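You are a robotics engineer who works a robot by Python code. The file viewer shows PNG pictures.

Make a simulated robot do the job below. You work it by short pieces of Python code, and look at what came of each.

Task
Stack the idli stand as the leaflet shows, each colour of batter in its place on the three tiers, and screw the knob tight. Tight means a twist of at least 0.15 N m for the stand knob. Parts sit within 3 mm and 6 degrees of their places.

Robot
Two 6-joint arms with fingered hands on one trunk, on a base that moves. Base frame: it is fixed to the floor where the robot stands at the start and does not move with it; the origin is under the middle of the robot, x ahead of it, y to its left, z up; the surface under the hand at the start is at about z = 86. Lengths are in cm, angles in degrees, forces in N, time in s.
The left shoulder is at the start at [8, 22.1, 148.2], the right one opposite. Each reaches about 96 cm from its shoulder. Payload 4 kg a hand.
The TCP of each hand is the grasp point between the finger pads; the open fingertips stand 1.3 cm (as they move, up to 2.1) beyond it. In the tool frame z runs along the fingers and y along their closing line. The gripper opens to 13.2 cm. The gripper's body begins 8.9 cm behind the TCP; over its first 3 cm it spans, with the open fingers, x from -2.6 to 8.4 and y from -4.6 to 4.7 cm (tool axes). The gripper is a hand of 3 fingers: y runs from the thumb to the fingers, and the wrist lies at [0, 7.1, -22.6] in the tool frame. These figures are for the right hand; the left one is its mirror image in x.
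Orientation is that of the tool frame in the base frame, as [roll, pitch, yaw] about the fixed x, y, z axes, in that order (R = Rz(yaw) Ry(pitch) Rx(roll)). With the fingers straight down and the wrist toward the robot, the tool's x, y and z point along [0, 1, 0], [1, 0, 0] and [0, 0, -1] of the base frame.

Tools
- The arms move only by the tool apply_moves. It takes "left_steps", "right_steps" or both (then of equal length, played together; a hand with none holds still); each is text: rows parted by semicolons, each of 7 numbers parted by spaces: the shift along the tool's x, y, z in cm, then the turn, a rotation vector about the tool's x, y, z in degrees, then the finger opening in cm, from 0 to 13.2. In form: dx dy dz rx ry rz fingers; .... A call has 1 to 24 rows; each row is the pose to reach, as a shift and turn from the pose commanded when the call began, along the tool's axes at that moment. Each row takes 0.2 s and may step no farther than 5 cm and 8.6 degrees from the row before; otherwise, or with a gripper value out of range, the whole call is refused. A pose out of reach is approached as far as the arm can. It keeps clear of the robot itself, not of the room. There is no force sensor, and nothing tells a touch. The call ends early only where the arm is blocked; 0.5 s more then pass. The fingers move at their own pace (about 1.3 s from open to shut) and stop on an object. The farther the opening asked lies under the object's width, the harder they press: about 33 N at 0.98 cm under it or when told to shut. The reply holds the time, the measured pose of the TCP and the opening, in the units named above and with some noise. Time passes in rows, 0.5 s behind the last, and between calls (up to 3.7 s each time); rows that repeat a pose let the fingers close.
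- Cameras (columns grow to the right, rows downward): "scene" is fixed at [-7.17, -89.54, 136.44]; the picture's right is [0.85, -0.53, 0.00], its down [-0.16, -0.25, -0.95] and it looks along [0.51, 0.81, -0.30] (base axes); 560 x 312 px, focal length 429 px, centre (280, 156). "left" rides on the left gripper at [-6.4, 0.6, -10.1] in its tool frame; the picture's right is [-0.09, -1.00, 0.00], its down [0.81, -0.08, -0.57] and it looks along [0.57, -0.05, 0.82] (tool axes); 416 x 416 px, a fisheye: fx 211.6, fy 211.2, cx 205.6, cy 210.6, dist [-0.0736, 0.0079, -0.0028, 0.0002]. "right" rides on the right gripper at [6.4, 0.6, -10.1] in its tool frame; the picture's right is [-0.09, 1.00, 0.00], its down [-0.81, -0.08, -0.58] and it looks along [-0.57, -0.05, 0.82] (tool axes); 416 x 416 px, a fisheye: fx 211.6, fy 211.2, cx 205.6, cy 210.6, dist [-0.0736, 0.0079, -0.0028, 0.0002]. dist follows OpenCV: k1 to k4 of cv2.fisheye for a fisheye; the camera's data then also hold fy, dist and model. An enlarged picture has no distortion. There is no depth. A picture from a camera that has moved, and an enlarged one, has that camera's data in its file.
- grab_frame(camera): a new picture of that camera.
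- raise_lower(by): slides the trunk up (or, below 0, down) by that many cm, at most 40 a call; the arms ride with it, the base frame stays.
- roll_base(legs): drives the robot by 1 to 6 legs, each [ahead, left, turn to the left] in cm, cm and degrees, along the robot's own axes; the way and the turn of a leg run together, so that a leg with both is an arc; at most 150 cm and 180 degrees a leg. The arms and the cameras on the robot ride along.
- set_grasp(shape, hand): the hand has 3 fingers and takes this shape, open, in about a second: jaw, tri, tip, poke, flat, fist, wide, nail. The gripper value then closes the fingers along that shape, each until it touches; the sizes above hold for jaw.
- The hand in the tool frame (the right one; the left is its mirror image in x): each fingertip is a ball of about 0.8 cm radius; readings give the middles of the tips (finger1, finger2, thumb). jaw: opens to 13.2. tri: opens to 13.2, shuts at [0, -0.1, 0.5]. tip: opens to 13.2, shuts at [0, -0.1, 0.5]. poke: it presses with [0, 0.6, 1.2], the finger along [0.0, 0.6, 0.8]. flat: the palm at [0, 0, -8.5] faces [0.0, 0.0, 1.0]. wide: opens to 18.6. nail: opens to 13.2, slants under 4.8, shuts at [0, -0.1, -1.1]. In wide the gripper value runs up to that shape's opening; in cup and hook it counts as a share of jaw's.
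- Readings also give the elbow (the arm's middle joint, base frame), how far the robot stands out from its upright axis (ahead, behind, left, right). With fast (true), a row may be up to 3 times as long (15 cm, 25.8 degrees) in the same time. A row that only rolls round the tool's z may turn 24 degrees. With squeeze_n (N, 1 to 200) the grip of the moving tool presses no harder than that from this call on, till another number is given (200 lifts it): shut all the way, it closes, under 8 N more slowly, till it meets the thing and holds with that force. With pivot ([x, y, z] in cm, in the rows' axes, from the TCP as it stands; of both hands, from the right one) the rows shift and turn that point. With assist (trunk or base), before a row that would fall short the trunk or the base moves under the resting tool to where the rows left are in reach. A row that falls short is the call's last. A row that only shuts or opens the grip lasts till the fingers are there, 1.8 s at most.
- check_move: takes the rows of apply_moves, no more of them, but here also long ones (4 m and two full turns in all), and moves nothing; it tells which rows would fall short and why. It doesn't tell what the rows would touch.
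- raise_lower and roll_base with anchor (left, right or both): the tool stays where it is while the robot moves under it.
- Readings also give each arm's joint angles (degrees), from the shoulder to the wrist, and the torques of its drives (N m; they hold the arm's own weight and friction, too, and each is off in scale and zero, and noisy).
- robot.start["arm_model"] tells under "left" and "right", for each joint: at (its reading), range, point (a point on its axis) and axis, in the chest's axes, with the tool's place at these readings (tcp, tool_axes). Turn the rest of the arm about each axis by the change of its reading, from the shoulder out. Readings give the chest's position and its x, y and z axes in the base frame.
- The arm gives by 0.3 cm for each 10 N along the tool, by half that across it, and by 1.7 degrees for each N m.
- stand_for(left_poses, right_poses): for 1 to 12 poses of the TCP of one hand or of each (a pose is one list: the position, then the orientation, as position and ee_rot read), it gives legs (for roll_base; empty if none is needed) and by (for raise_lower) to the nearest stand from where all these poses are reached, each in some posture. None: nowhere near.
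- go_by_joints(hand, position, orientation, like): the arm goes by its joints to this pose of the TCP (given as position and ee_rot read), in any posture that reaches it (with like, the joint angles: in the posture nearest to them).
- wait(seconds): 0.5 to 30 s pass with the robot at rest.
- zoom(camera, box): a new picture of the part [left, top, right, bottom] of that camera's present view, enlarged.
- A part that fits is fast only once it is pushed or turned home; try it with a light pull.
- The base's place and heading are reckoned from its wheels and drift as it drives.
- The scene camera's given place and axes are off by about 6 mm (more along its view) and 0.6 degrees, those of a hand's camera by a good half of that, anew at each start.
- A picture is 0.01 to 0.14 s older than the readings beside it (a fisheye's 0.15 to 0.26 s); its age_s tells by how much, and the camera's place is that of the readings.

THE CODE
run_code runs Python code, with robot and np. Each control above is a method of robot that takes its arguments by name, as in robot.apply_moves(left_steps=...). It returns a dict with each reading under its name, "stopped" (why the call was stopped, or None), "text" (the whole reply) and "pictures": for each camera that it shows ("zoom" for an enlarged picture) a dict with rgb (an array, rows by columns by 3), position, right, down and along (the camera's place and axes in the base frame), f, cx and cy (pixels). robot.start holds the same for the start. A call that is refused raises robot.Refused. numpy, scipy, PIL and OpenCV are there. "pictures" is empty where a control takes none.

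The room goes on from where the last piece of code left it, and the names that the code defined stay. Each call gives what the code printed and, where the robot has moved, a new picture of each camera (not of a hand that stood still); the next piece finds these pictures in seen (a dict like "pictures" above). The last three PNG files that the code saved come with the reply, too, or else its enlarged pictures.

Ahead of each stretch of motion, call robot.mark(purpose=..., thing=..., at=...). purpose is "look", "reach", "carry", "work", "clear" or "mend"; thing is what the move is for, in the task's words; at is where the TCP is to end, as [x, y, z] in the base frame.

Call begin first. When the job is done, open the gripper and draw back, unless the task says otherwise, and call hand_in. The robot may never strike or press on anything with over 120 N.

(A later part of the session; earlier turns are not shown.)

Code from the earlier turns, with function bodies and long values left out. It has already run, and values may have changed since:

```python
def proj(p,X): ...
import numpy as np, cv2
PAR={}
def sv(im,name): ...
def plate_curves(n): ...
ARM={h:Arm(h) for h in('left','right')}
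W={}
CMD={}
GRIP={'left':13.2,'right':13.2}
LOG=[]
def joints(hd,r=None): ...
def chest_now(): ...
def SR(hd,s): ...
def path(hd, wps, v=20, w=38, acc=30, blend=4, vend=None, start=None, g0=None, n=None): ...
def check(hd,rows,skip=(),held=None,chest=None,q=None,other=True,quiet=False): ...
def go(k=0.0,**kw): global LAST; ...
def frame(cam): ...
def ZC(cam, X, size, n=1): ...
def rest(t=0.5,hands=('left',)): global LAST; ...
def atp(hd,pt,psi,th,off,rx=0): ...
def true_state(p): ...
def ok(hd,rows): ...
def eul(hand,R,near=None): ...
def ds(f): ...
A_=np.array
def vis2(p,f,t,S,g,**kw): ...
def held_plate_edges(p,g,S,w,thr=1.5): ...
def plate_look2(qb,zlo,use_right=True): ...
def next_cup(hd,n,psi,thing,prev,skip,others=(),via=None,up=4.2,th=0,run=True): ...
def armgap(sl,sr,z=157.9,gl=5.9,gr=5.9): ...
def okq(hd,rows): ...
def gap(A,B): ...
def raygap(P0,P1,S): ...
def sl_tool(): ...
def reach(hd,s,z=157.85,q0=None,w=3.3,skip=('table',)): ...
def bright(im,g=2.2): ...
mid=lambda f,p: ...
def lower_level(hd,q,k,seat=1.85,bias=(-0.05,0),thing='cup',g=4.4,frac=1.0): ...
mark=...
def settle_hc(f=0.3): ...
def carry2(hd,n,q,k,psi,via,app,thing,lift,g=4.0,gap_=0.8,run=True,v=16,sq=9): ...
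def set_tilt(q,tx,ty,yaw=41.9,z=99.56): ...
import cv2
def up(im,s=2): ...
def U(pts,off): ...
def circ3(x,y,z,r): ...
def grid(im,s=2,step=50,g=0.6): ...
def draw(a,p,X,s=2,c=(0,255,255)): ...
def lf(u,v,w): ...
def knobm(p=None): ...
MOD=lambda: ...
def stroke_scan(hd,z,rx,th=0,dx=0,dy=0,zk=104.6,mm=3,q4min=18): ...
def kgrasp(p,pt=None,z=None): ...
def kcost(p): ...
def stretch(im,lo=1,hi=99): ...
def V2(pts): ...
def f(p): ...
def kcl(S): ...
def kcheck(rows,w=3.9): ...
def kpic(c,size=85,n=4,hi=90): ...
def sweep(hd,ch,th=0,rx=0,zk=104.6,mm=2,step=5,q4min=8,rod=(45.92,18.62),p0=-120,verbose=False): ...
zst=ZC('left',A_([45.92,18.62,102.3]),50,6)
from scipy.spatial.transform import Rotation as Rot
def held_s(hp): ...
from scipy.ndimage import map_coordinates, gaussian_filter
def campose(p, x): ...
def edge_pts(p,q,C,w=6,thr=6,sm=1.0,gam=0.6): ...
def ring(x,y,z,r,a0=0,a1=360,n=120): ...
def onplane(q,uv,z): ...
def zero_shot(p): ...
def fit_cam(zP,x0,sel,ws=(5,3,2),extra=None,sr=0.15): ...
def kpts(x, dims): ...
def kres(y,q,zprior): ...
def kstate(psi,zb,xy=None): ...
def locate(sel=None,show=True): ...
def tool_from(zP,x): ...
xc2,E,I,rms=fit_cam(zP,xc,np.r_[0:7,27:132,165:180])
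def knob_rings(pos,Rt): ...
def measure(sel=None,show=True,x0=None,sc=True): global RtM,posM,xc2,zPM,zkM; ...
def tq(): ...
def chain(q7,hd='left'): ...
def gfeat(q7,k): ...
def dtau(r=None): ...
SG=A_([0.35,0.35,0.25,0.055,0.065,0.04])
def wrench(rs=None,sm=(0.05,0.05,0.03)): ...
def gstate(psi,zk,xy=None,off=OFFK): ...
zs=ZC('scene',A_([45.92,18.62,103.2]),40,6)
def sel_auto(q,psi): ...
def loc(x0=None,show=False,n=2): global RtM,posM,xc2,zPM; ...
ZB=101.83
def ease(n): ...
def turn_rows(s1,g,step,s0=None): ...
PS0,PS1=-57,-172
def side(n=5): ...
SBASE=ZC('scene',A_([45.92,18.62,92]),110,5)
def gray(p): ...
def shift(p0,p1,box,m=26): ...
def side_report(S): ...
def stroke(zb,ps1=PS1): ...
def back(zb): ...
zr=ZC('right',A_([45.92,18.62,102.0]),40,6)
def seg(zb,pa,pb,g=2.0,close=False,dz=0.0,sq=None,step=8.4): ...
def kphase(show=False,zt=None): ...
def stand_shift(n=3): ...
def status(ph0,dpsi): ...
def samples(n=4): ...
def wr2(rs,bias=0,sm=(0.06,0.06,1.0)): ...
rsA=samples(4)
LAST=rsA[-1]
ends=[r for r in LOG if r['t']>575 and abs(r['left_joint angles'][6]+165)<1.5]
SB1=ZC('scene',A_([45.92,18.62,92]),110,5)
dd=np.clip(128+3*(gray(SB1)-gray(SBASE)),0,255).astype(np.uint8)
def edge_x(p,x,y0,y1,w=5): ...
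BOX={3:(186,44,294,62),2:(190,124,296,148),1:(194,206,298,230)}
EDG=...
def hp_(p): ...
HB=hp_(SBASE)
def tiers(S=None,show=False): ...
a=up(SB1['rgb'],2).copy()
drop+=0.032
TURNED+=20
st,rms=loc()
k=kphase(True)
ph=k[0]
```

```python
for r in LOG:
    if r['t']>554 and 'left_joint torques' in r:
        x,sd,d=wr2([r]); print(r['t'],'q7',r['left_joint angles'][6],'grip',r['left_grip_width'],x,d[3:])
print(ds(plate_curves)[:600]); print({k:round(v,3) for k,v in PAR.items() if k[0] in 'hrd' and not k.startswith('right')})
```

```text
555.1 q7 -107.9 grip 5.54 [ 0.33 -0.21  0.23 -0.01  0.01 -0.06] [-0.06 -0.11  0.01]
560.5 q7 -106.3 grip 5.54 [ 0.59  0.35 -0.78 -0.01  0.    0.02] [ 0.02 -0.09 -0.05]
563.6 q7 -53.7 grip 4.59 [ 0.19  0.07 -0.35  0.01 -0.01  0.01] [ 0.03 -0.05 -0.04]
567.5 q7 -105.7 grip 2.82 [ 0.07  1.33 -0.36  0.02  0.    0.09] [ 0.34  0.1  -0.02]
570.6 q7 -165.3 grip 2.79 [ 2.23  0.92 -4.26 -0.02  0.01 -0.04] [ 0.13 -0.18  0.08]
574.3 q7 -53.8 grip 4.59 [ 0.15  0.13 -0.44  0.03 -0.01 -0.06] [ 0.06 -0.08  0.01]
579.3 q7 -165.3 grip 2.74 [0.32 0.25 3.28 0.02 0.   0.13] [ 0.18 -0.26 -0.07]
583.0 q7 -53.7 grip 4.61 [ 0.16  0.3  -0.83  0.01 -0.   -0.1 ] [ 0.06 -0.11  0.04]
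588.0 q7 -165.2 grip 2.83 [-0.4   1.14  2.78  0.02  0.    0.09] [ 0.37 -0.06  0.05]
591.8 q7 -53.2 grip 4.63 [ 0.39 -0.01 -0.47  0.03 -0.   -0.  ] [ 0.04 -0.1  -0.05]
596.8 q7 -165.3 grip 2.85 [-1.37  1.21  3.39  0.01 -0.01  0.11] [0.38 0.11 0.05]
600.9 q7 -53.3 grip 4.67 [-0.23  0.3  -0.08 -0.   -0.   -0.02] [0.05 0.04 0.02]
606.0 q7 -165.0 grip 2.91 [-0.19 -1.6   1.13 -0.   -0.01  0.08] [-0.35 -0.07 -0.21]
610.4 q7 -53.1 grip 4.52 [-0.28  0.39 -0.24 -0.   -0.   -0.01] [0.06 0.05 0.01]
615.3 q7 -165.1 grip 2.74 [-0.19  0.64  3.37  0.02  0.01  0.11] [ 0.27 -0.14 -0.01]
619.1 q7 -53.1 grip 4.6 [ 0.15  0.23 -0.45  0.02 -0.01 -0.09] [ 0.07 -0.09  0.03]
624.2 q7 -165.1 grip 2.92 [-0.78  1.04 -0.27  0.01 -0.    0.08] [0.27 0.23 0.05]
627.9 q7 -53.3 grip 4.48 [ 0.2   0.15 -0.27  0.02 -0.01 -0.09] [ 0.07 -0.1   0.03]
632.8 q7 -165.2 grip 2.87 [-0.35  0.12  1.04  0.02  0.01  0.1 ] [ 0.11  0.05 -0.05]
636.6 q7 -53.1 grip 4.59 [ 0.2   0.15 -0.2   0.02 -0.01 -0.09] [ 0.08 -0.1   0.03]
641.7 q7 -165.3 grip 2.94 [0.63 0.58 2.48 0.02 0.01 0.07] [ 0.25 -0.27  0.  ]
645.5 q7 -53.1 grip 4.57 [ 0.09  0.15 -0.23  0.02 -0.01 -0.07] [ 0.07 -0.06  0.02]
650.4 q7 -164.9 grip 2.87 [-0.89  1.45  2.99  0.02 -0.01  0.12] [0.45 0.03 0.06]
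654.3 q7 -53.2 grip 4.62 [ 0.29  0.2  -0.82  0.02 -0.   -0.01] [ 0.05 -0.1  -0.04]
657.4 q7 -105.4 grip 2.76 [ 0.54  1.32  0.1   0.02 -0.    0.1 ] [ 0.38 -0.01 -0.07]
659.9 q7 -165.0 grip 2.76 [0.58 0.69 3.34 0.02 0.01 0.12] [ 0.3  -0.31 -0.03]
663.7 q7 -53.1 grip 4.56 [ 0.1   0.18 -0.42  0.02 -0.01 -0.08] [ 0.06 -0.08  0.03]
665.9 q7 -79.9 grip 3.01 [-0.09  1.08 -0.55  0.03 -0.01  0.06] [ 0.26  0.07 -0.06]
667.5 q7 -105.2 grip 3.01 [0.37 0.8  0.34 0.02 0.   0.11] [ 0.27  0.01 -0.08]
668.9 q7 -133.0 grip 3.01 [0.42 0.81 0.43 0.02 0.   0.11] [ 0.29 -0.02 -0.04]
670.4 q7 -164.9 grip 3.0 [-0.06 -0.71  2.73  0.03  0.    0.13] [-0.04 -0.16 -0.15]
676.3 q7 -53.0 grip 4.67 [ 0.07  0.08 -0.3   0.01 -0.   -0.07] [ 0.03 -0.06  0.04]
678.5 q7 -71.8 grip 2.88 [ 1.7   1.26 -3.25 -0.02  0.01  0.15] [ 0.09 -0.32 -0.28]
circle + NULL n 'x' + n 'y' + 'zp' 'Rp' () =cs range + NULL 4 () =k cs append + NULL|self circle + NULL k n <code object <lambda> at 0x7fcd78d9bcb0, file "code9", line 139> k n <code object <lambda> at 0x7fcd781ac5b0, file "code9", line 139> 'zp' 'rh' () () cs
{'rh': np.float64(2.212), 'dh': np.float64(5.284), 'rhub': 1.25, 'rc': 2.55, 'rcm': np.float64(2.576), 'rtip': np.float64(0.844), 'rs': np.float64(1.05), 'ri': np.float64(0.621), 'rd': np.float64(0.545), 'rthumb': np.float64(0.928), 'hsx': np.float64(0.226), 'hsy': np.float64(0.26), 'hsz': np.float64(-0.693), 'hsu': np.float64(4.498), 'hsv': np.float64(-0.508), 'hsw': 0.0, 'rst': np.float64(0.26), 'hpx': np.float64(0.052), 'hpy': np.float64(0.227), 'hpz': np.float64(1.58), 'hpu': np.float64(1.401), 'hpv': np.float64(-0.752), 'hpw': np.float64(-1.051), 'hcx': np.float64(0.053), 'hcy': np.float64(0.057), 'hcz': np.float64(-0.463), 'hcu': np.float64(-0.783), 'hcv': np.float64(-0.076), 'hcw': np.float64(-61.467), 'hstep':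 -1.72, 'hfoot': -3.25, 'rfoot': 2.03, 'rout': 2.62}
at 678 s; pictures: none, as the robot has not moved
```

```python
cR=chest_now()+np.r_[xc2[:2],0]; print(cR, CMD['right'], joints('right'))
print(SR('right',A_([0,0,0,0,0,-90.])).round(2))
for az,als in ((175,(0,15,25,35,45)),(265,(40,50,60,70,85))):
    for al in als:
        for rx in (-90,-80,-70):
            P=np.r_[A_([45.91,18.61])+7.55*A_([np.cos(np.radians(az)),np.sin(np.radians(az))]),99.42]
            s=atp('right',P,al,0,A_([0,-0.05,0.47]),rx)
            sols=[]
            for q0 in ([30,20,60,0,-20,0],[30,20,60,60,-40,-60],[30,20,60,-60,-40,60],[30,10,40,0,30,0],[30,10,40,60,30,-60],[30,10,40,-60,30,60]):
                q,e=ARM['right'].ik(s[:3],SR('right',s),A_(q0),cR,clip=False)
                if e<0.05 and ARM['right'].margin(q).min()>2 and q[2]>18 and not any(np.abs(q-o).max()<2 for o in sols): sols.append(q)
            print(az,al,rx,[o.round(0).tolist() for o in sols])
```

```text
[-19.78   0.84 157.66] [ 29.88 -11.75 118.23 150.     0.     0.  ] [ -20.9    9.8  121.2  -30.8 -100.9 -143.6]
[[ 0.  0.  1.]
 [ 1.  0.  0.]
 [ 0.  1. -0.]]
175 0 -90 [[-56.0, 28.0, 33.0, -61.0, -46.0, 94.0], [-56.0, 28.0, 33.0, 119.0, 46.0, -86.0]]
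175 0 -80 [[-54.0, 24.0, 47.0, -41.0, -53.0, 74.0], [-54.0, 24.0, 47.0, 139.0, 53.0, -106.0]]
175 0 -70 [[-52.0, 24.0, 54.0, -27.0, -61.0, 62.0], [-52.0, 24.0, 53.0, 153.0, 61.0, -118.0]]
175 15 -90 [[-51.0, 17.0, 51.0, -51.0, -35.0, 70.0], [-51.0, 17.0, 51.0, 129.0, 35.0, -110.0]]
175 15 -80 [[-50.0, 16.0, 59.0, -31.0, -45.0, 51.0], [-50.0, 16.0, 59.0, 149.0, 45.0, -129.0]]
175 15 -70 [[-48.0, 17.0, 64.0, -19.0, -57.0, 40.0], [-48.0, 17.0, 64.0, 161.0, 57.0, -140.0]]
175 25 -90 [[-46.0, 13.0, 56.0, -38.0, -27.0, 49.0], [-46.0, 13.0, 56.0, 142.0, 27.0, -131.0]]
175 25 -80 [[-45.0, 13.0, 64.0, -20.0, -40.0, 31.0], [-45.0, 13.0, 64.0, 160.0, 40.0, -149.0]]
175 25 -70 [[-44.0, 14.0, 68.0, -12.0, -54.0, 24.0]]
175 35 -90 [[-41.0, 11.0, 59.0, -12.0, -21.0, 15.0]]
175 35 -80 [[-41.0, 11.0, 66.0, -6.0, -38.0, 9.0]]
175 35 -70 [[-40.0, 13.0, 69.0, -3.0, -53.0, 7.0]]
175 45 -90 [[-35.0, 11.0, 58.0, 21.0, -22.0, -25.0], [-35.0, 11.0, 58.0, -159.0, 22.0, 155.0]]
175 45 -80 [[-36.0, 11.0, 66.0, 10.0, -38.0, -15.0]]
175 45 -70 [[-36.0, 13.0, 69.0, 6.0, -53.0, -11.0]]
265 40 -90 [[-24.0, 14.0, 54.0, 33.0, -23.0, -41.0], [-24.0, 14.0, 54.0, -147.0, 23.0, 139.0]]
265 40 -80 [[-24.0, 14.0, 62.0, 16.0, -38.0, -25.0]]
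265 40 -70 [[-25.0, 16.0, 65.0, 9.0, -53.0, -19.0]]
265 50 -90 [[-19.0, 18.0, 49.0, 49.0, -31.0, -66.0], [-19.0, 18.0, 49.0, -131.0, 31.0, 114.0]]
265 50 -80 [[-20.0, 17.0, 58.0, 28.0, -43.0, -45.0], [-20.0, 17.0, 58.0, -152.0, 43.0, 135.0]]
265 50 -70 [[-21.0, 18.0, 62.0, 17.0, -55.0, -35.0]]
265 60 -90 [[-15.0, 24.0, 40.0, 58.0, -40.0, -83.0], [-15.0, 24.0, 40.0, -122.0, 40.0, 96.0]]
265 60 -80 [[-16.0, 21.0, 51.0, 37.0, -48.0, -63.0], [-16.0, 21.0, 51.0, -143.0, 48.0, 117.0]]
265 60 -70 [[-18.0, 22.0, 56.0, 23.0, -58.0, -51.0], [-18.0, 22.0, 56.0, -157.0, 58.0, 129.0]]
265 70 -90 []
265 70 -80 [[-14.0, 29.0, 39.0, 43.0, -52.0, -79.0], [-14.0, 29.0, 39.0, -137.0, 52.0, 101.0]]
265 70 -70 [[-16.0, 28.0, 47.0, 28.0, -60.0, -65.0], [-16.0, 28.0, 47.0, -152.0, 60.0, 115.0]]
265 85 -90 []
265 85 -80 []
265 85 -70 []
at 678 s; pictures: none, as the robot has not moved
```

```python
AZ=174.7; OFR=A_([0,-0.05,0.47])
def pstate(r=7.55,az=AZ,z=99.42,al=15,rx=-87,back=0.0):
    P=np.r_[A_([45.91,18.61])+r*A_([np.cos(np.radians(az)),np.sin(np.radians(az))]),z]
    s=atp('right',P,al+(az-AZ),0,OFR,rx); s[:3]-=back*SR('right',s)[:,2]; return s
sP=pstate(); sPre=pstate(back=4.0); print(sP,sPre)
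# true pose of the right hand now (from its camera data, corrected)
hr=frame('right'); zero_shot(hr); print(true_state(hr), CMD['right'], LAST['right_position'], LAST['right_ee_rot'])
sR0=true_state(hr); sR0[:2]+=A_([-0.1,0.25]); CMD['right']=sR0.copy()
via=pstate(back=9.0); via[2]+=1.5; via[1]-=2.5; via[3]+=14; via[5]+=9
rows=path('right',[(via,1.8,8,16),(sPre,1.8,0,8)],w=40,acc=25); print(len(rows)); print(rows.round(1)[::2])
check('right',rows,chest=cR)
print(okq('right',rows))
```

```text
[ 37.94  19.19  99.49  15.     0.   -87.  ] [ 34.08  18.15  99.7   15.     0.   -87.  ]
[ 29.9  -12.21 118.63 149.69  -0.14   0.43] [ 29.88 -11.75 118.23 150.     0.     0.  ] [30.07, -12.37, 118.6] [-179.6, -0.2, -121.0]
30
[[ 29.8 -11.6 118.4 148.1  -0.1  -0.6   5.8]
 [ 29.8 -10.3 117.5 141.9  -0.1  -4.6   5.6]
 [ 29.7  -8.  116.  131.5  -0.1 -11.4   5.3]
 [ 29.7  -5.7 114.5 121.   -0.1 -18.2   4.9]
 [ 29.6  -3.4 113.  110.4  -0.1 -25.1   4.6]
 [ 29.6  -1.1 111.6  99.9  -0.1 -31.9   4.2]
 [ 29.5   1.2 110.1  89.4  -0.1 -38.7   3.9]
 [ 29.5   3.5 108.6  78.9  -0.1 -45.6   3.5]
 [ 29.4   5.8 107.1  68.4  -0.  -52.4   3.1]
 [ 29.4   8.1 105.6  57.8  -0.  -59.3   2.8]
 [ 29.3  10.4 104.1  47.3  -0.  -66.1   2.4]
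 [ 29.5  12.6 102.6  37.1  -0.  -72.8   2.1]
 [ 30.5  14.7 101.4  28.5  -0.  -78.3   1.9]
 [ 32.   16.4 100.5  21.5  -0.  -82.8   1.8]
 [ 33.7  17.9  99.8  16.    0.  -86.4   1.8]]
right 30 rows; ik err 0.01; joint margin -3.6 (8.5, 'j6') dq/row 11 q [-54.  10.  63. -43. -42.  63.] [('P3', (2.16, 29.0)), ('P2', (3.31, 29.0)), ('3FR', (3.83, 29.0)), ('2FR', (4.8, 29.0)), ('3FL', (5.09, 29.0))]
False
at 678 s; pictures: scene
```

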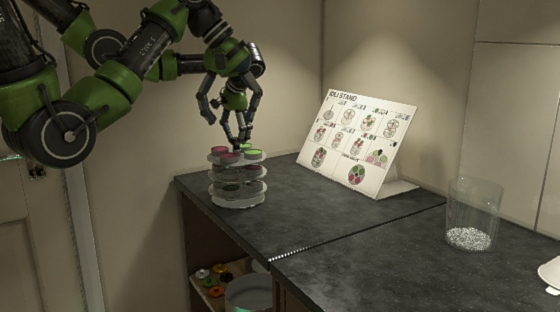

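```python
for (ps,rx,zz_) in ((110,-45,109),(110,-55,109),(100,-50,108),(115,-40,107)):
    v1=A_([29.5,0.5,zz_,ps,0,rx])
    rows=path('right',[(v1,4.0,10,18),(via,1.8,8,16),(sPre,1.8,0,8)],w=41,acc=25)
    check('right',rows,chest=cR); print(okq('right',rows))
```

```text
right 29 rows; ik err 0.01; joint margin 0.9 (6.0, 'j6') dq/row 12 q [-54.  10.  63. -43. -42.  63.] [('P3', (2.16, 28.0)), ('P2', (3.31, 28.0)), ('3FR', (3.83, 28.0)), ('2FR', (4.8, 28.0)), ('3FL', (5.09, 28.0))]
True
right 29 rows; ik err 0.01; joint margin 0.2 (6.0, 'j6') dq/row 13 q [-54.  10.  63. -43. -42.  63.] [('P3', (2.16, 28.0)), ('P2', (3.31, 28.0)), ('3FR', (3.83, 28.0)), ('2FR', (4.8, 28.0)), ('3FL', (5.09, 28.0))]
True
right 29 rows; ik err 0.01; joint margin 0.1 (6.5, 'j6') dq/row 12 q [-54.  10.  63. -43. -42.  63.] [('P3', (2.16, 28.0)), ('P2', (3.31, 28.0)), ('3FR', (3.83, 28.0)), ('2FR', (4.8, 28.0)), ('3FL', (5.09, 28.0))]
True
right 29 rows; ik err 0.01; joint margin 3.9 (5.5, 'j6') dq/row 12 q [-54.  10.  63. -43. -42.  63.] [('P3', (2.16, 28.0)), ('P2', (3.31, 28.0)), ('3FR', (3.83, 28.0)), ('2FR', (4.8, 28.0)), ('3FL', (5.09, 28.0))]
True
at 678 s; pictures: scene
```

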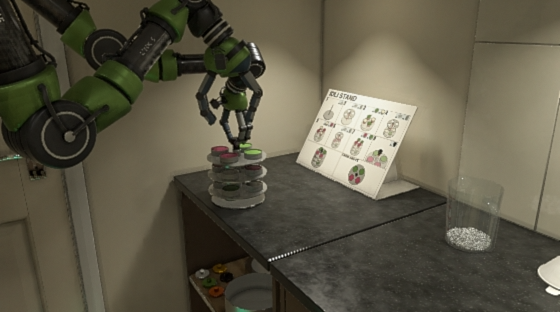

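```python
def maxrot(hd,rows):
    Rs=[SR(hd,CMD[hd])]+[SR(hd,r_) for r_ in rows]
    return max(np.degrees(np.linalg.norm(Rot.from_matrix(a.T@b).as_rotvec())) for a,b in zip(Rs[:-1],Rs[1:]))
for w_ in (46,49,52,55):
    rows=path('right',[(v1,4.0,10,20),(via,1.8,8,18),(sPre,1.8,0,10)],w=w_,acc=30); print(w_,len(rows),maxrot('right',rows))
    if len(rows)<=24: break
assert len(rows)<=24 and maxrot('right',rows)<8.55
check('right',rows,chest=cR); ok('right',rows)
mark('reach','top plate',sPre)
r=go(right=rows); rest(0.5,('left','right')); print(wr2([LAST]), tiers())
zs=ZC('scene',A_([37.5,19,99.4]),60,5); sv(up(zs['rgb'],2),'s.png')
zr=ZC('right',A_([39.5,19,99.4]),200,4); sv(up((np.clip(zr['rgb']/255.,0,1)**0.7*255).astype(np.uint8),2),'r.png')
```

```text
46 23 9.122145470572947
Traceback (most recent call last):
  File "code355", line 7, in <module>
    assert len(rows)<=24 and maxrot('right',rows)<8.55
           ^^^^^^^^^^^^^^^^^^^^^^^^^^^^^^^^^^^^^^^^^^^
AssertionError
at 678 s; pictures: none, as the robot has not moved
```

```python
for w_ in (45,44,43,42.5,42,41.5):
    rows=path('right',[(v1,4.0,10,20),(via,1.8,8,18),(sPre,1.8,0,10)],w=w_,acc=30); print(w_,len(rows),maxrot('right',rows))
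    if maxrot('right',rows)<8.5: break
if len(rows)>24:
    # resample to 24 rows with even turning
    D_=np.r_[[np.r_[CMD['right'],GRIP['right']]],rows]; Rs=[SR('right',r_) for r_ in D_]
    c_=np.r_[0,np.cumsum([max(np.degrees(np.linalg.norm(Rot.from_matrix(a.T@b).as_rotvec()))/8.4,np.linalg.norm(p[:3]-q_[:3])/4,0.75) for a,b,p,q_ in zip(Rs[:-1],Rs[1:],D_[:-1],D_[1:])])]
    print(c_[-1]); rows=np.array([[np.interp(t,c_,D_[:,k]) for k in range(7)] for t in np.linspace(0,c_[-1],25)[1:]])
print(len(rows),maxrot('right',rows))
assert maxrot('right',rows)<8.58
check('right',rows,chest=cR); ok('right',rows)
mark('reach','top plate',sPre)
r=go(right=rows); rest(0.5,('left','right')); print(wr2([LAST]), tiers())
zs=ZC('scene',A_([37.5,19,99.4]),60,5); sv(up(zs['rgb'],2),'s.png')
zr=ZC('right',A_([39.5,19,99.4]),200,4); sv(up((np.clip(zr['rgb']/255.,0,1)**0.7*255).astype(np.uint8),2),'r.png')
```

```text
45 24 8.721242081995644
44 24 8.698584961773115
43 25 8.328995189280034
21.5173732972307
24 7.531335080072846
right 24 rows; ik err 0.00; joint margin 3.9 (4.5, 'j6') dq/row 16 q [-54.  10.  63. -43. -42.  63.] [('P3', (2.16, 23.0)), ('P2', (3.31, 23.0)), ('3FR', (3.83, 23.0)), ('2FR', (4.8, 23.0)), ('3FL', (5.09, 23.0))]
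t 683.8 right at [ 34.78  17.77  99.71  14.3    0.1  -87.1 ] off [ 0.7  -0.38  0.01 -0.7   0.1  -0.1 ] grip 2.01 tips [[1.2, 1.79, 0.49], [-1.25, 1.76, 0.48], [0.0, -1.91, 0.38]] q [-54.0, 11.0, 0.0, 61.7, -43.6, -41.2, 63.7] tq [0.82, 15.54, -0.21, 9.65, -0.35, 0.13, 0.0] chest [-19.68, 0.76, 158.08] stopped None
t 684.3 left at [ 46.5   18.14 104.46 -77.8    0.1    0.1 ] off [ 0.63 -0.64  0.   -0.8   0.1   0.1 ] grip 2.88 tips [[-1.23, 1.97, 0.52], [1.15, 2.14, 0.5], [0.07, -2.24, 0.22]] q [-9.7, 38.1, 0.0, 52.1, -37.9, -104.6, -71.8] tq [-0.62, 20.39, 0.39, 7.89, -0.36, -0.58, -0.2] chest [-19.68, 0.75, 158.08] stopped None
t 684.3 right at [ 34.79  17.77  99.72  14.4    0.1  -86.9 ] off [ 0.71 -0.38  0.02 -0.6   0.1   0.1 ] grip 2.01 tips [[1.2, 1.79, 0.49], [-1.25, 1.76, 0.48], [0.0, -1.91, 0.38]] q [-54.0, 11.0, 0.0, 61.8, -43.5, -41.3, 63.5] tq [0.33, 13.83, 1.11, 9.79, -0.47, 0.36, -0.05] chest [-19.68, 0.75, 158.08] stopped None
(array([ 1.89,  0.45, -2.32, -0.01,  0.  ,  0.07]), 'sdMz 0.055', array([-0.53,  0.35,  0.23,  0.01, -0.42, -0.23])) [(1, -0.85, 0.005, 0.96), (2, -1.82, 0.005, 0.84), (3, -3.02, 0.036, 0.88)]
at 684 s; pictures: scene, right, s.png, r.png
```

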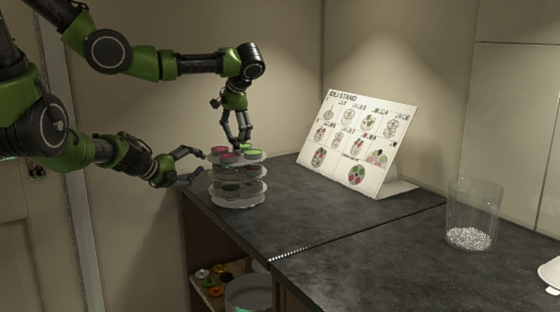

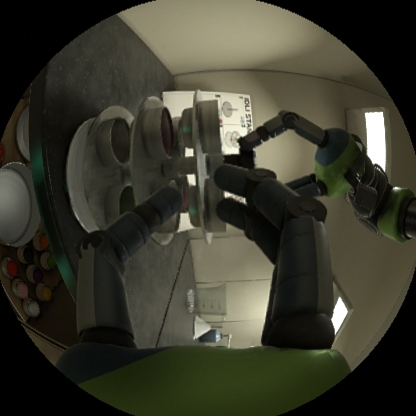

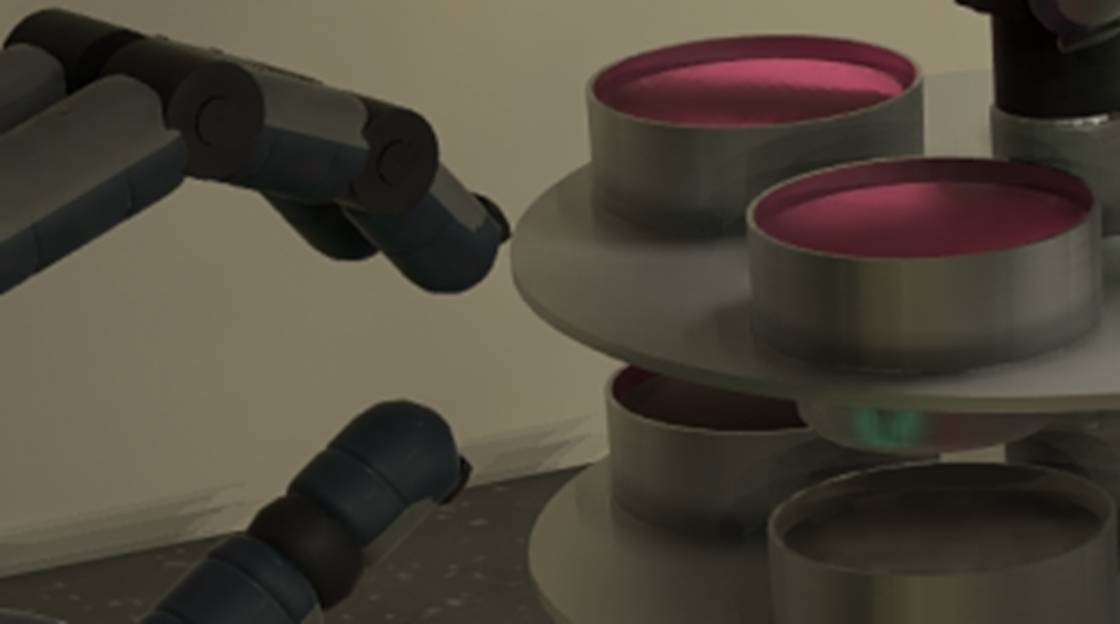

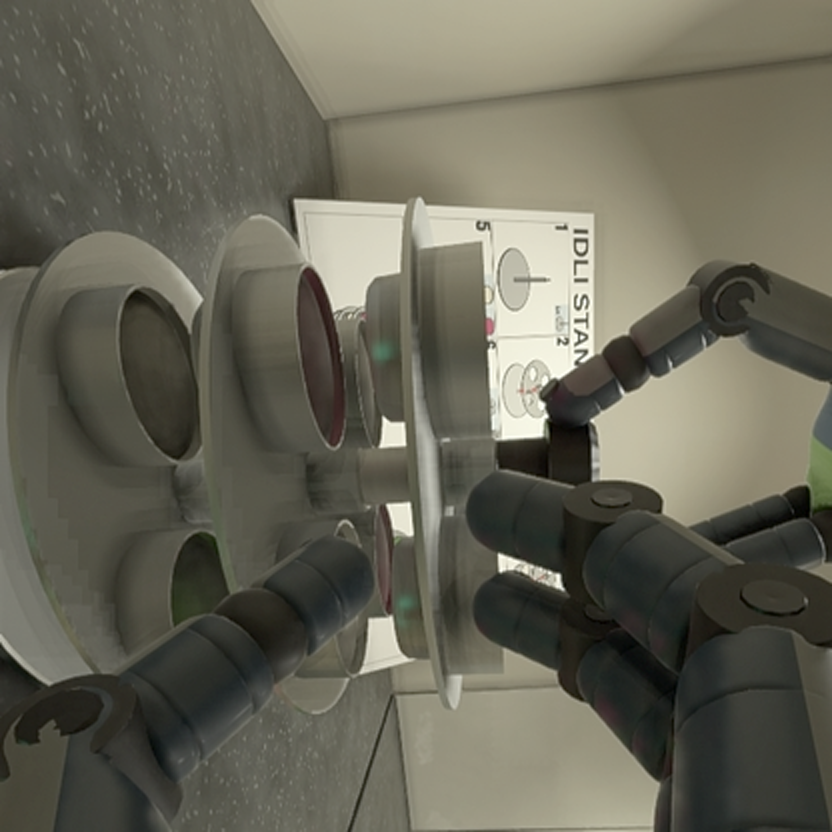

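```python
zero_shot(zr)
def rims(q,zs=((99.55,99.30),(94.55,94.30),(89.57,89.32))):
    return [ring(45.91,18.61,z,8.683,n=180) for zz in zs for z in zz]
xr=A_([-0.1,0.25,0,0,0,0.])
def showr(zr,xr,name='r.png'):
    q=campose(zr,xr); a=up((np.clip(zr['rgb']/255.,0,1)**0.7*255).astype(np.uint8),3).copy()
    for Cc in rims(q): draw(a,q,Cc[25:150],3,(0,255,255))
    for sg in (1,-1):
        v=A_([45.91,18.61])-q['position'][:2]; v/=np.linalg.norm(v); n_=A_([-v[1],v[0]])*sg
        draw(a,q,[np.r_[A_([45.91,18.61])+1.05*n_,z] for z in np.arange(96.5,99.3,0.2)],3,(255,255,0))
    for i in range(30,150,10):
        u=proj(q,rims(q)[0][i]); cv2.putText(a,str(i),(int(u[0]*3+15),int(u[1]*3)),0,0.5,(255,255,0),1)
    sv(a[250:1150,0:900],name)
showr(zr,xr)
```

```text
at 684 s; pictures: r.png
```

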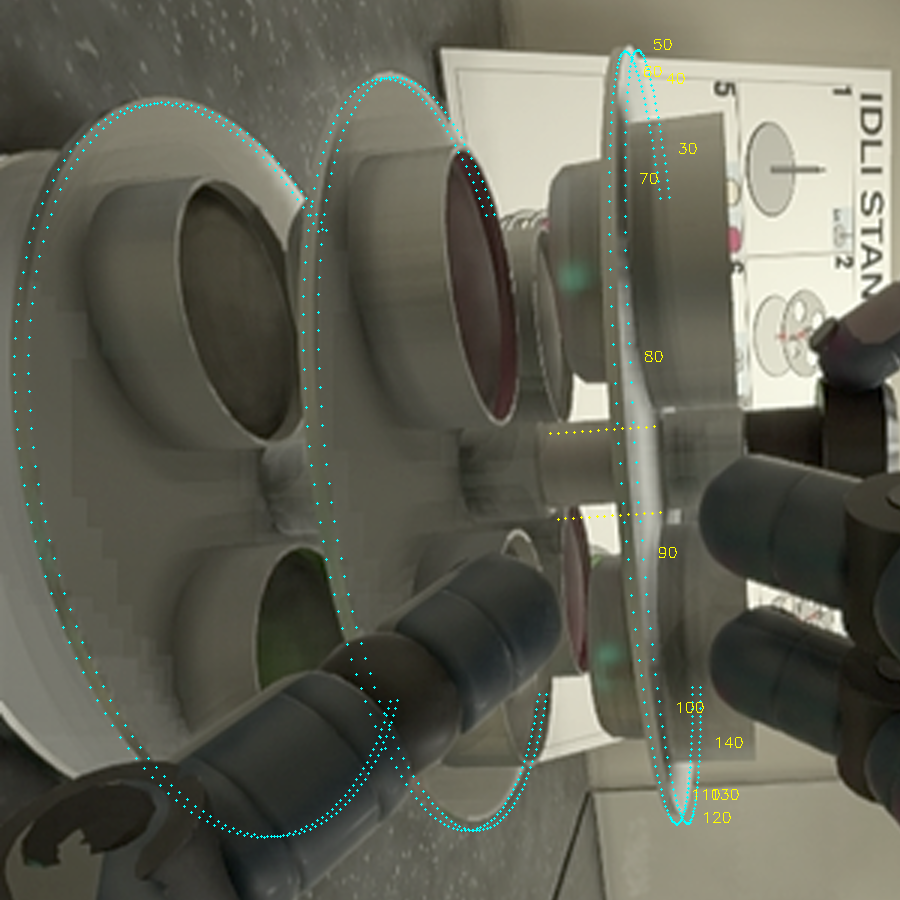

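```python
xr=A_([-0.14,0.11,0.1,0,0,0.]); showr(zr,xr,'r0.png')
pos,Rt=tool_from(zr,xr); sR=np.r_[pos,eul('right',Rt,15)]; print(sR,CMD['right'])
AZN=174.0
CMD['right'][:3]=sR[:3]
sP=pstate(az=AZN); sP[3:]=CMD['right'][3:]
rows=path('right',[(sP,1.8,0,6)]); rows[:,6]=1.8; print(rows.round(2)); check('right',rows,chest=cR,skip=('P3',)); ok('right',rows)
mark('reach','top plate',sP)
r=go(right=rows); rest(0.5,('right',)); print(wr2([LAST]), tiers())
zs=ZC('scene',A_([38.5,19,99.4]),50,5); sv(up(zs['rgb'],2),'s.png')
zr=ZC('right',A_([38.5,19,99.4]),110,5); zero_shot(zr); q=campose(zr,xr)
a=up((np.clip(zr['rgb']/255.,0,1)**0.6*255).astype(np.uint8),2).copy()
for Cc in rims(q)[:2]: draw(a,q,Cc[60:120],2,(0,255,255))
pos,Rt=tool_from(zr,xr); TT=[pos+Rt@A_(t) for t in LAST['right_fingertips']]; print(np.round(TT,2)); draw(a,q,TT,2,(255,0,0)); sv(a,'r.png')
```

```text
[ 34.17  18.13  99.83  15.14   0.08 -86.86] [ 34.08  18.15  99.7   15.     0.   -87.  ]
[[ 34.64  18.28  99.79  15.     0.   -87.     1.8 ]
 [ 35.59  18.56  99.71  15.     0.   -87.     1.8 ]
 [ 36.53  18.85  99.62  15.     0.   -87.     1.8 ]
 [ 37.48  19.14  99.54  15.     0.   -87.     1.8 ]
 [ 37.95  19.28  99.49  15.     0.   -87.     1.8 ]]
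right 5 rows; ik err 0.01; joint margin 51.7 (4.0, 'j4') dq/row 3 q [-50.  16.  54. -44. -38.  63.] [('3FR', (1.01, 4.0)), ('3FL', (1.09, 4.0)), ('P2', (1.51, 4.0)), ('2FL', (1.85, 4.0)), ('2FR', (2.33, 4.0))]
t 685.8 right at [ 38.62  18.76  99.38  14.4    0.1  -87.  ] off [ 0.67 -0.52 -0.11 -0.6   0.1  -0.  ] grip 2.01 tips [[1.2, 1.79, 0.49], [-1.25, 1.76, 0.48], [0.0, -1.91, 0.38]] q [-51.0, 17.5, 0.0, 51.7, -45.1, -36.8, 64.3] tq [1.22, 17.88, -0.29, 8.74, -0.37, 0.31, -0.05] chest [-19.66, 0.76, 158.08] stopped None
t 686.3 right at [ 38.63  18.75  99.36  14.6    0.1  -86.9 ] off [ 0.68 -0.53 -0.13 -0.4   0.1   0.1 ] grip 2.01 tips [[1.2, 1.79, 0.49], [-1.25, 1.76, 0.48], [0.0, -1.91, 0.38]] q [-51.0, 17.6, 0.0, 51.6, -45.0, -36.8, 64.2] tq [1.41, 16.81, 0.25, 9.68, -0.55, 0.17, -0.06] chest [-19.66, 0.75, 158.08] stopped None
(array([ 1.93,  0.5 , -2.69, -0.  , -0.  ,  0.07]), 'sdMz 0.055', array([-0.45,  0.72,  0.26,  0.01, -0.43, -0.24])) [(1, -0.82, 0.002, 0.96), (2, -2.94, 0.095, 0.83), (3, -2.83, 0.015, 0.86)]
[[ 38.17  20.53 101.22]
 [ 38.8   18.16 101.19]
 [ 38.18  19.29  97.53]]
at 686 s; pictures: scene, right, r0.png, s.png, r.png
```

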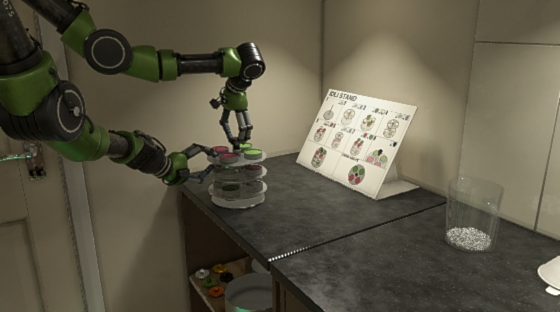

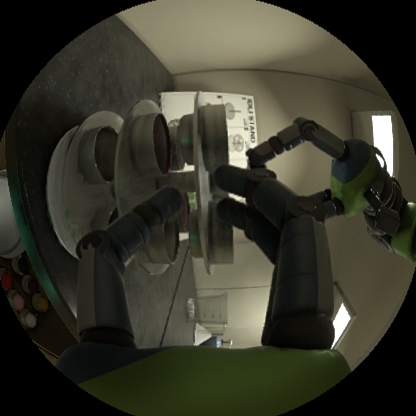

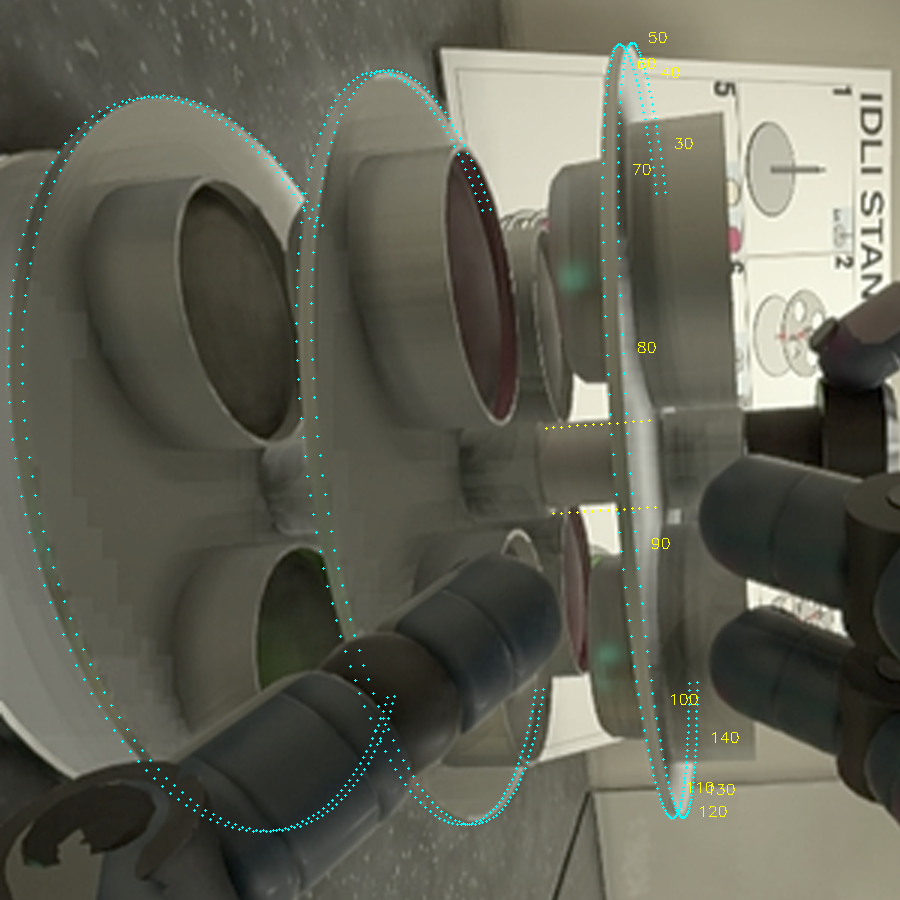

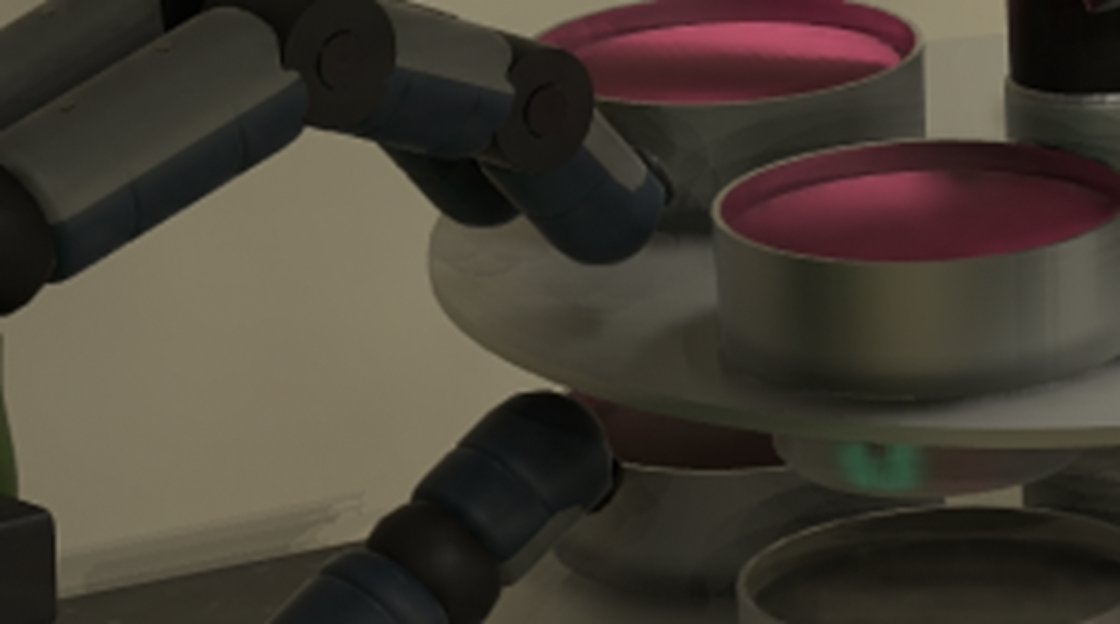

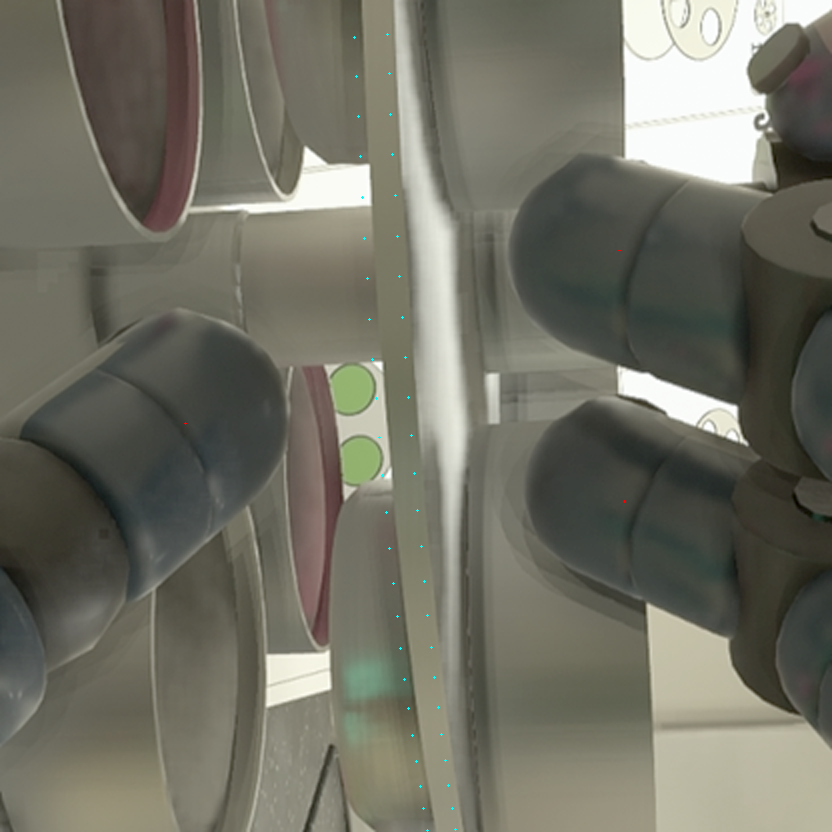

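```python
rsR0=samples(3); tqR0=np.mean([r_['right_joint torques'] for r_ in rsR0],0); wL0=wr2(rsR0); print(tqR0,wL0)
s=CMD['right'].copy(); s[2]+=0.11
rows=np.array([np.r_[s,0.9],np.r_[s,0.0]])
mark('reach','top plate',s)
r=go(right=rows,squeeze_n=10); 
def chainR(q7): return chain(q7,'right')
def wrR(rs,sm=(0.08,0.08,0.08)):
    d=(np.mean([r_['right_joint torques'] for r_ in rs],0)-tqR0)[[0,1,3,4,5,6]]; ch,tcp=chainR(A_(rs[-1]['right_joint angles']))
    J=A_([np.r_[np.cross(a,(tcp-p)/100),a] for p,a,_ in ch]); sg=np.sqrt(SG**2/len(rs)+A_([0.5,0.7,0.5,0.06,0.06,0.04])**2)
    Aq=np.r_[-J/sg[:,None],np.c_[np.zeros((3,3)),np.diag(1/A_(sm))]]
    return np.linalg.lstsq(Aq,np.r_[d/sg,0,0,0],rcond=None)[0].round(2),d.round(2)
rs_=samples(2); LAST=rs_[-1]; print('R',wrR(rs_),'L',wr2(rs_))
# tier yaw with the right plate edge only (the hand now hides the left one)
def tiers(S=None,show=False):
    S=ZC('scene',A_([45.92,18.62,92]),110,5) if S is None else S; H=hp_(S); out=[]
    for t in (1,2,3):
        c_=shift(HB,H,BOX[t],14); tr=shift(HB,H,EDG[t][1],5)
        out.append((t,round((c_[0]-tr[0])/1.52,2),round(tr[0]/17.5,3),round(tr[1]/17.5,3),c_[2]))
    if show: sv(up(S['rgb'],2),'b.png')
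    return out
print(tiers(show=True))
zr2=ZC('right',A_([38.5,19,99.4]),110,4); sv(up((np.clip(zr2['rgb']/255.,0,1)**0.6*255).astype(np.uint8),2),'r.png')
```

```text
[ 0.8  17.26 -0.13  9.45 -0.54  0.21 -0.07] (array([ 1.76,  0.43, -2.62, -0.  ,  0.  ,  0.06]), 'sdMz 0.039', array([-0.4 ,  0.45,  0.5 , -0.01, -0.39, -0.21]))
t 689.4 right at [ 37.65  18.79  99.31  14.7    0.2  -86.8 ] off [-0.3  -0.49 -0.29 -0.3   0.2   0.2 ] grip 0.0 tips [[1.19, 0.43, 0.46], [-1.13, 0.72, 0.52], [-0.01, -0.24, 0.18]] q [-51.4, 17.1, 0.0, 52.0, -44.7, -37.0, 64.1] tq [8.31, 27.93, -0.92, 13.68, -1.86, -0.14, 0.49] chest [-20.32, 0.78, 158.05] stopped None
R (array([-4.02, -1.4 ,  3.12, -0.02, -0.01,  0.  ]), array([ 1.05, -0.1 , -0.38,  0.22, -0.08, -0.  ])) L (array([-2.96, -3.64,  8.89, -0.03,  0.01, -0.05]), 'sdMz 0.044', array([ 1.9 , -4.14, -2.19, -0.4 ,  0.74,  0.4 ]))
[(1, 8.08, 0.098, -0.286, 0.17), (2, 5.7, -0.071, -0.286, 0.15), (3, 11.02, -0.157, -0.286, 0.26)]
at 692 s; pictures: scene, right, left, b.png, r.png
```

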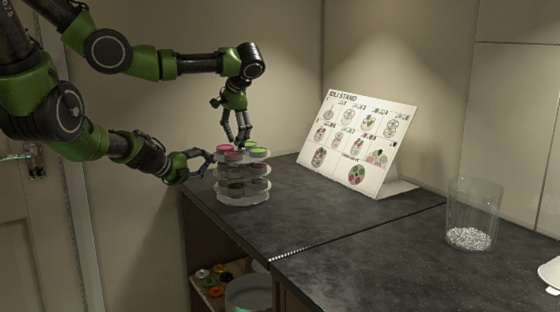

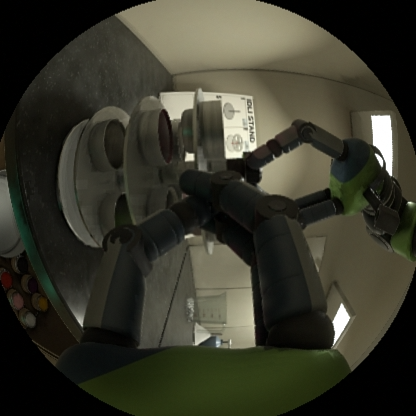

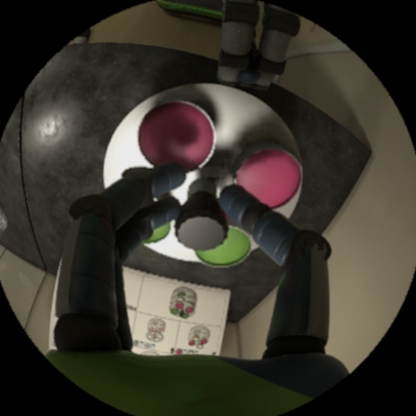

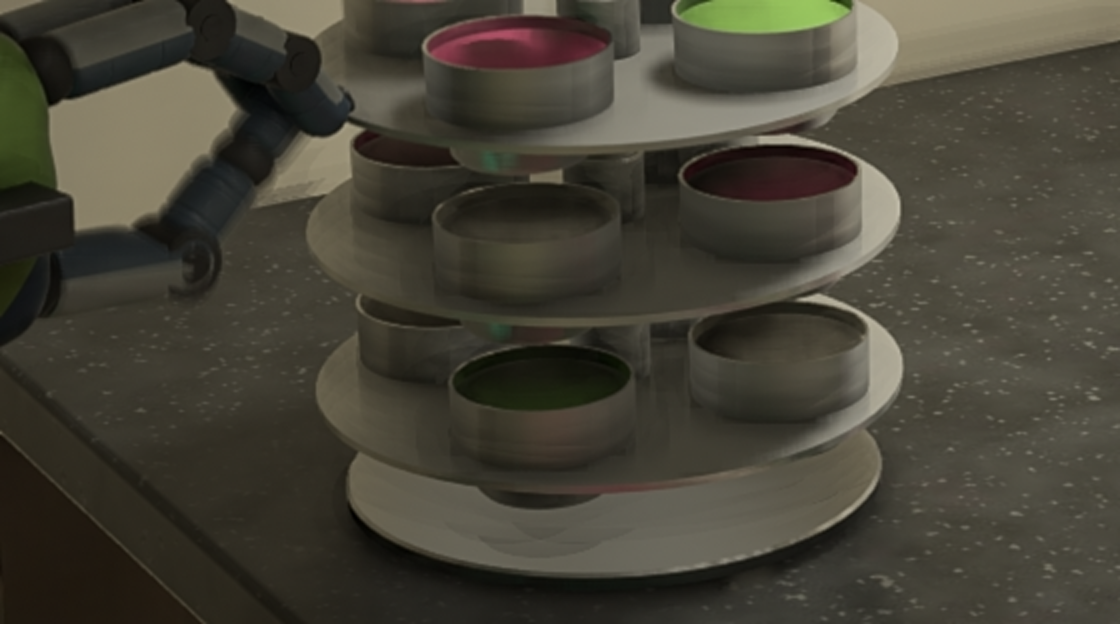

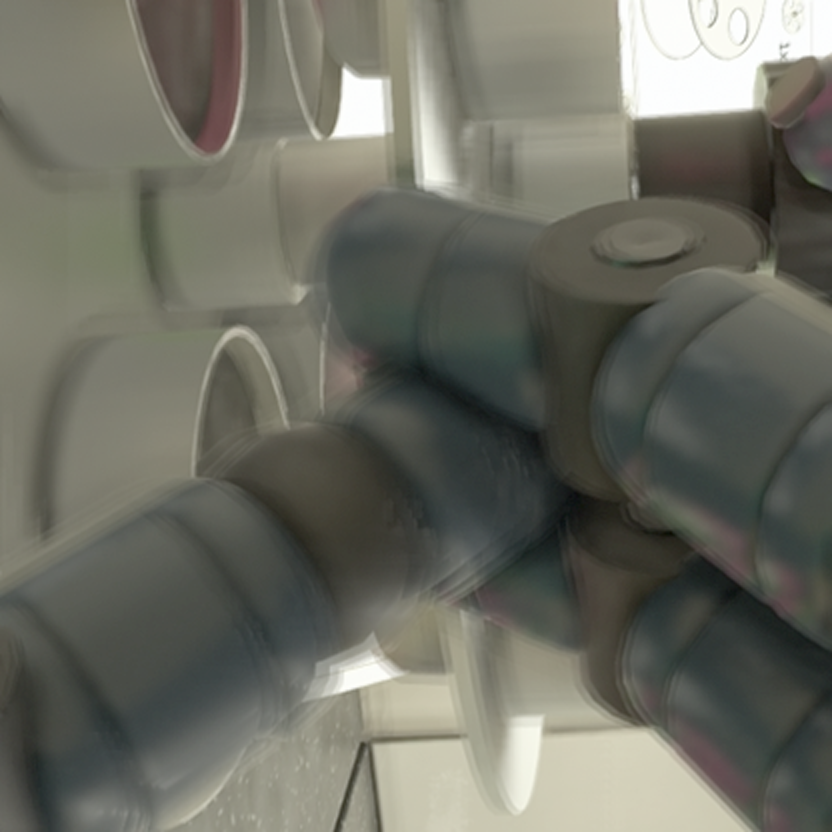

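```python
r=robot.wait(seconds=0.5); LAST=r; print(r['text'])
print('R',wrR([r]),'L',wr2([r]))
S=ZC('scene',A_([46.5,18.6,97]),150,4); sv(up(S['rgb'],2),'s.png')
zl=ZC('left',A_([46.5,18.6,100]),230,3); sv(up((np.clip(zl['rgb']/255.,0,1)**0.7*255).astype(np.uint8),2),'l.png')
p=robot.grab_frame(camera='right')['pictures']['right']; sv(up((np.clip(p['rgb']/255.,0,1)**0.7*255).astype(np.uint8),2),'r.png')
```

```text
t: 694.1
left_position: [46.48, 18.2, 104.58]
left_ee_rot: [-179.9, 0.0, 12.0]
left_grip_width: 1.98
left_shape: jaw
left_fingertips: [[-1.25, 1.77, 0.48], [1.26, 1.82, 0.59], [0.01, -1.89, 0.36]]
left_joint angles: [-9.6, 38.2, 0.0, 52.0, -37.8, -104.6, -72.0]
left_joint torques: [0.07, 20.49, 0.57, 7.56, -0.45, -0.2, 0.08]
left_elbow: [13.94, 17.41, 130.91]
right_position: [38.41, 18.84, 99.49]
right_ee_rot: [93.1, 0.1, 104.4]
right_grip_width: 0.0
right_shape: jaw
right_fingertips: [[1.17, 0.05, 0.34], [-1.2, -0.04, 0.38], [0.01, 0.1, 0.07]]
right_joint angles: [-51.0, 17.5, 0.0, 52.0, -44.7, -37.0, 63.9]
right_joint torques: [0.62, 18.15, 0.07, 9.75, -0.6, 0.39, -0.1]
right_elbow: [-3.26, -10.28, 123.27]
trunk travel left (down, up): [-83.3, 0.7]
robot x, y, heading: [-19.94, 0.58, -1.2]
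stands out: [72.8, 29.0, 30.4, 32.1]
chest position: [-19.8, 0.7, 157.97]
chest axes: [[0.9997, -0.0233, -0.0027], [0.0233, 0.9997, -0.0006], [0.0027, 0.0005, 1.0]]
R (array([-0.66, -0.8 , -0.26, -0.01, -0.  ,  0.01]), array([-0.18,  0.89,  0.3 , -0.06,  0.18, -0.03])) L (array([-0.05, -0.25, -0.32, -0.  , -0.  , -0.05]), 'sdMz 0.055', array([ 0.16,  0.43, -0.1 , -0.08, -0.04,  0.05]))
at 695 s; pictures: scene, s.png, l.png, r.png
```

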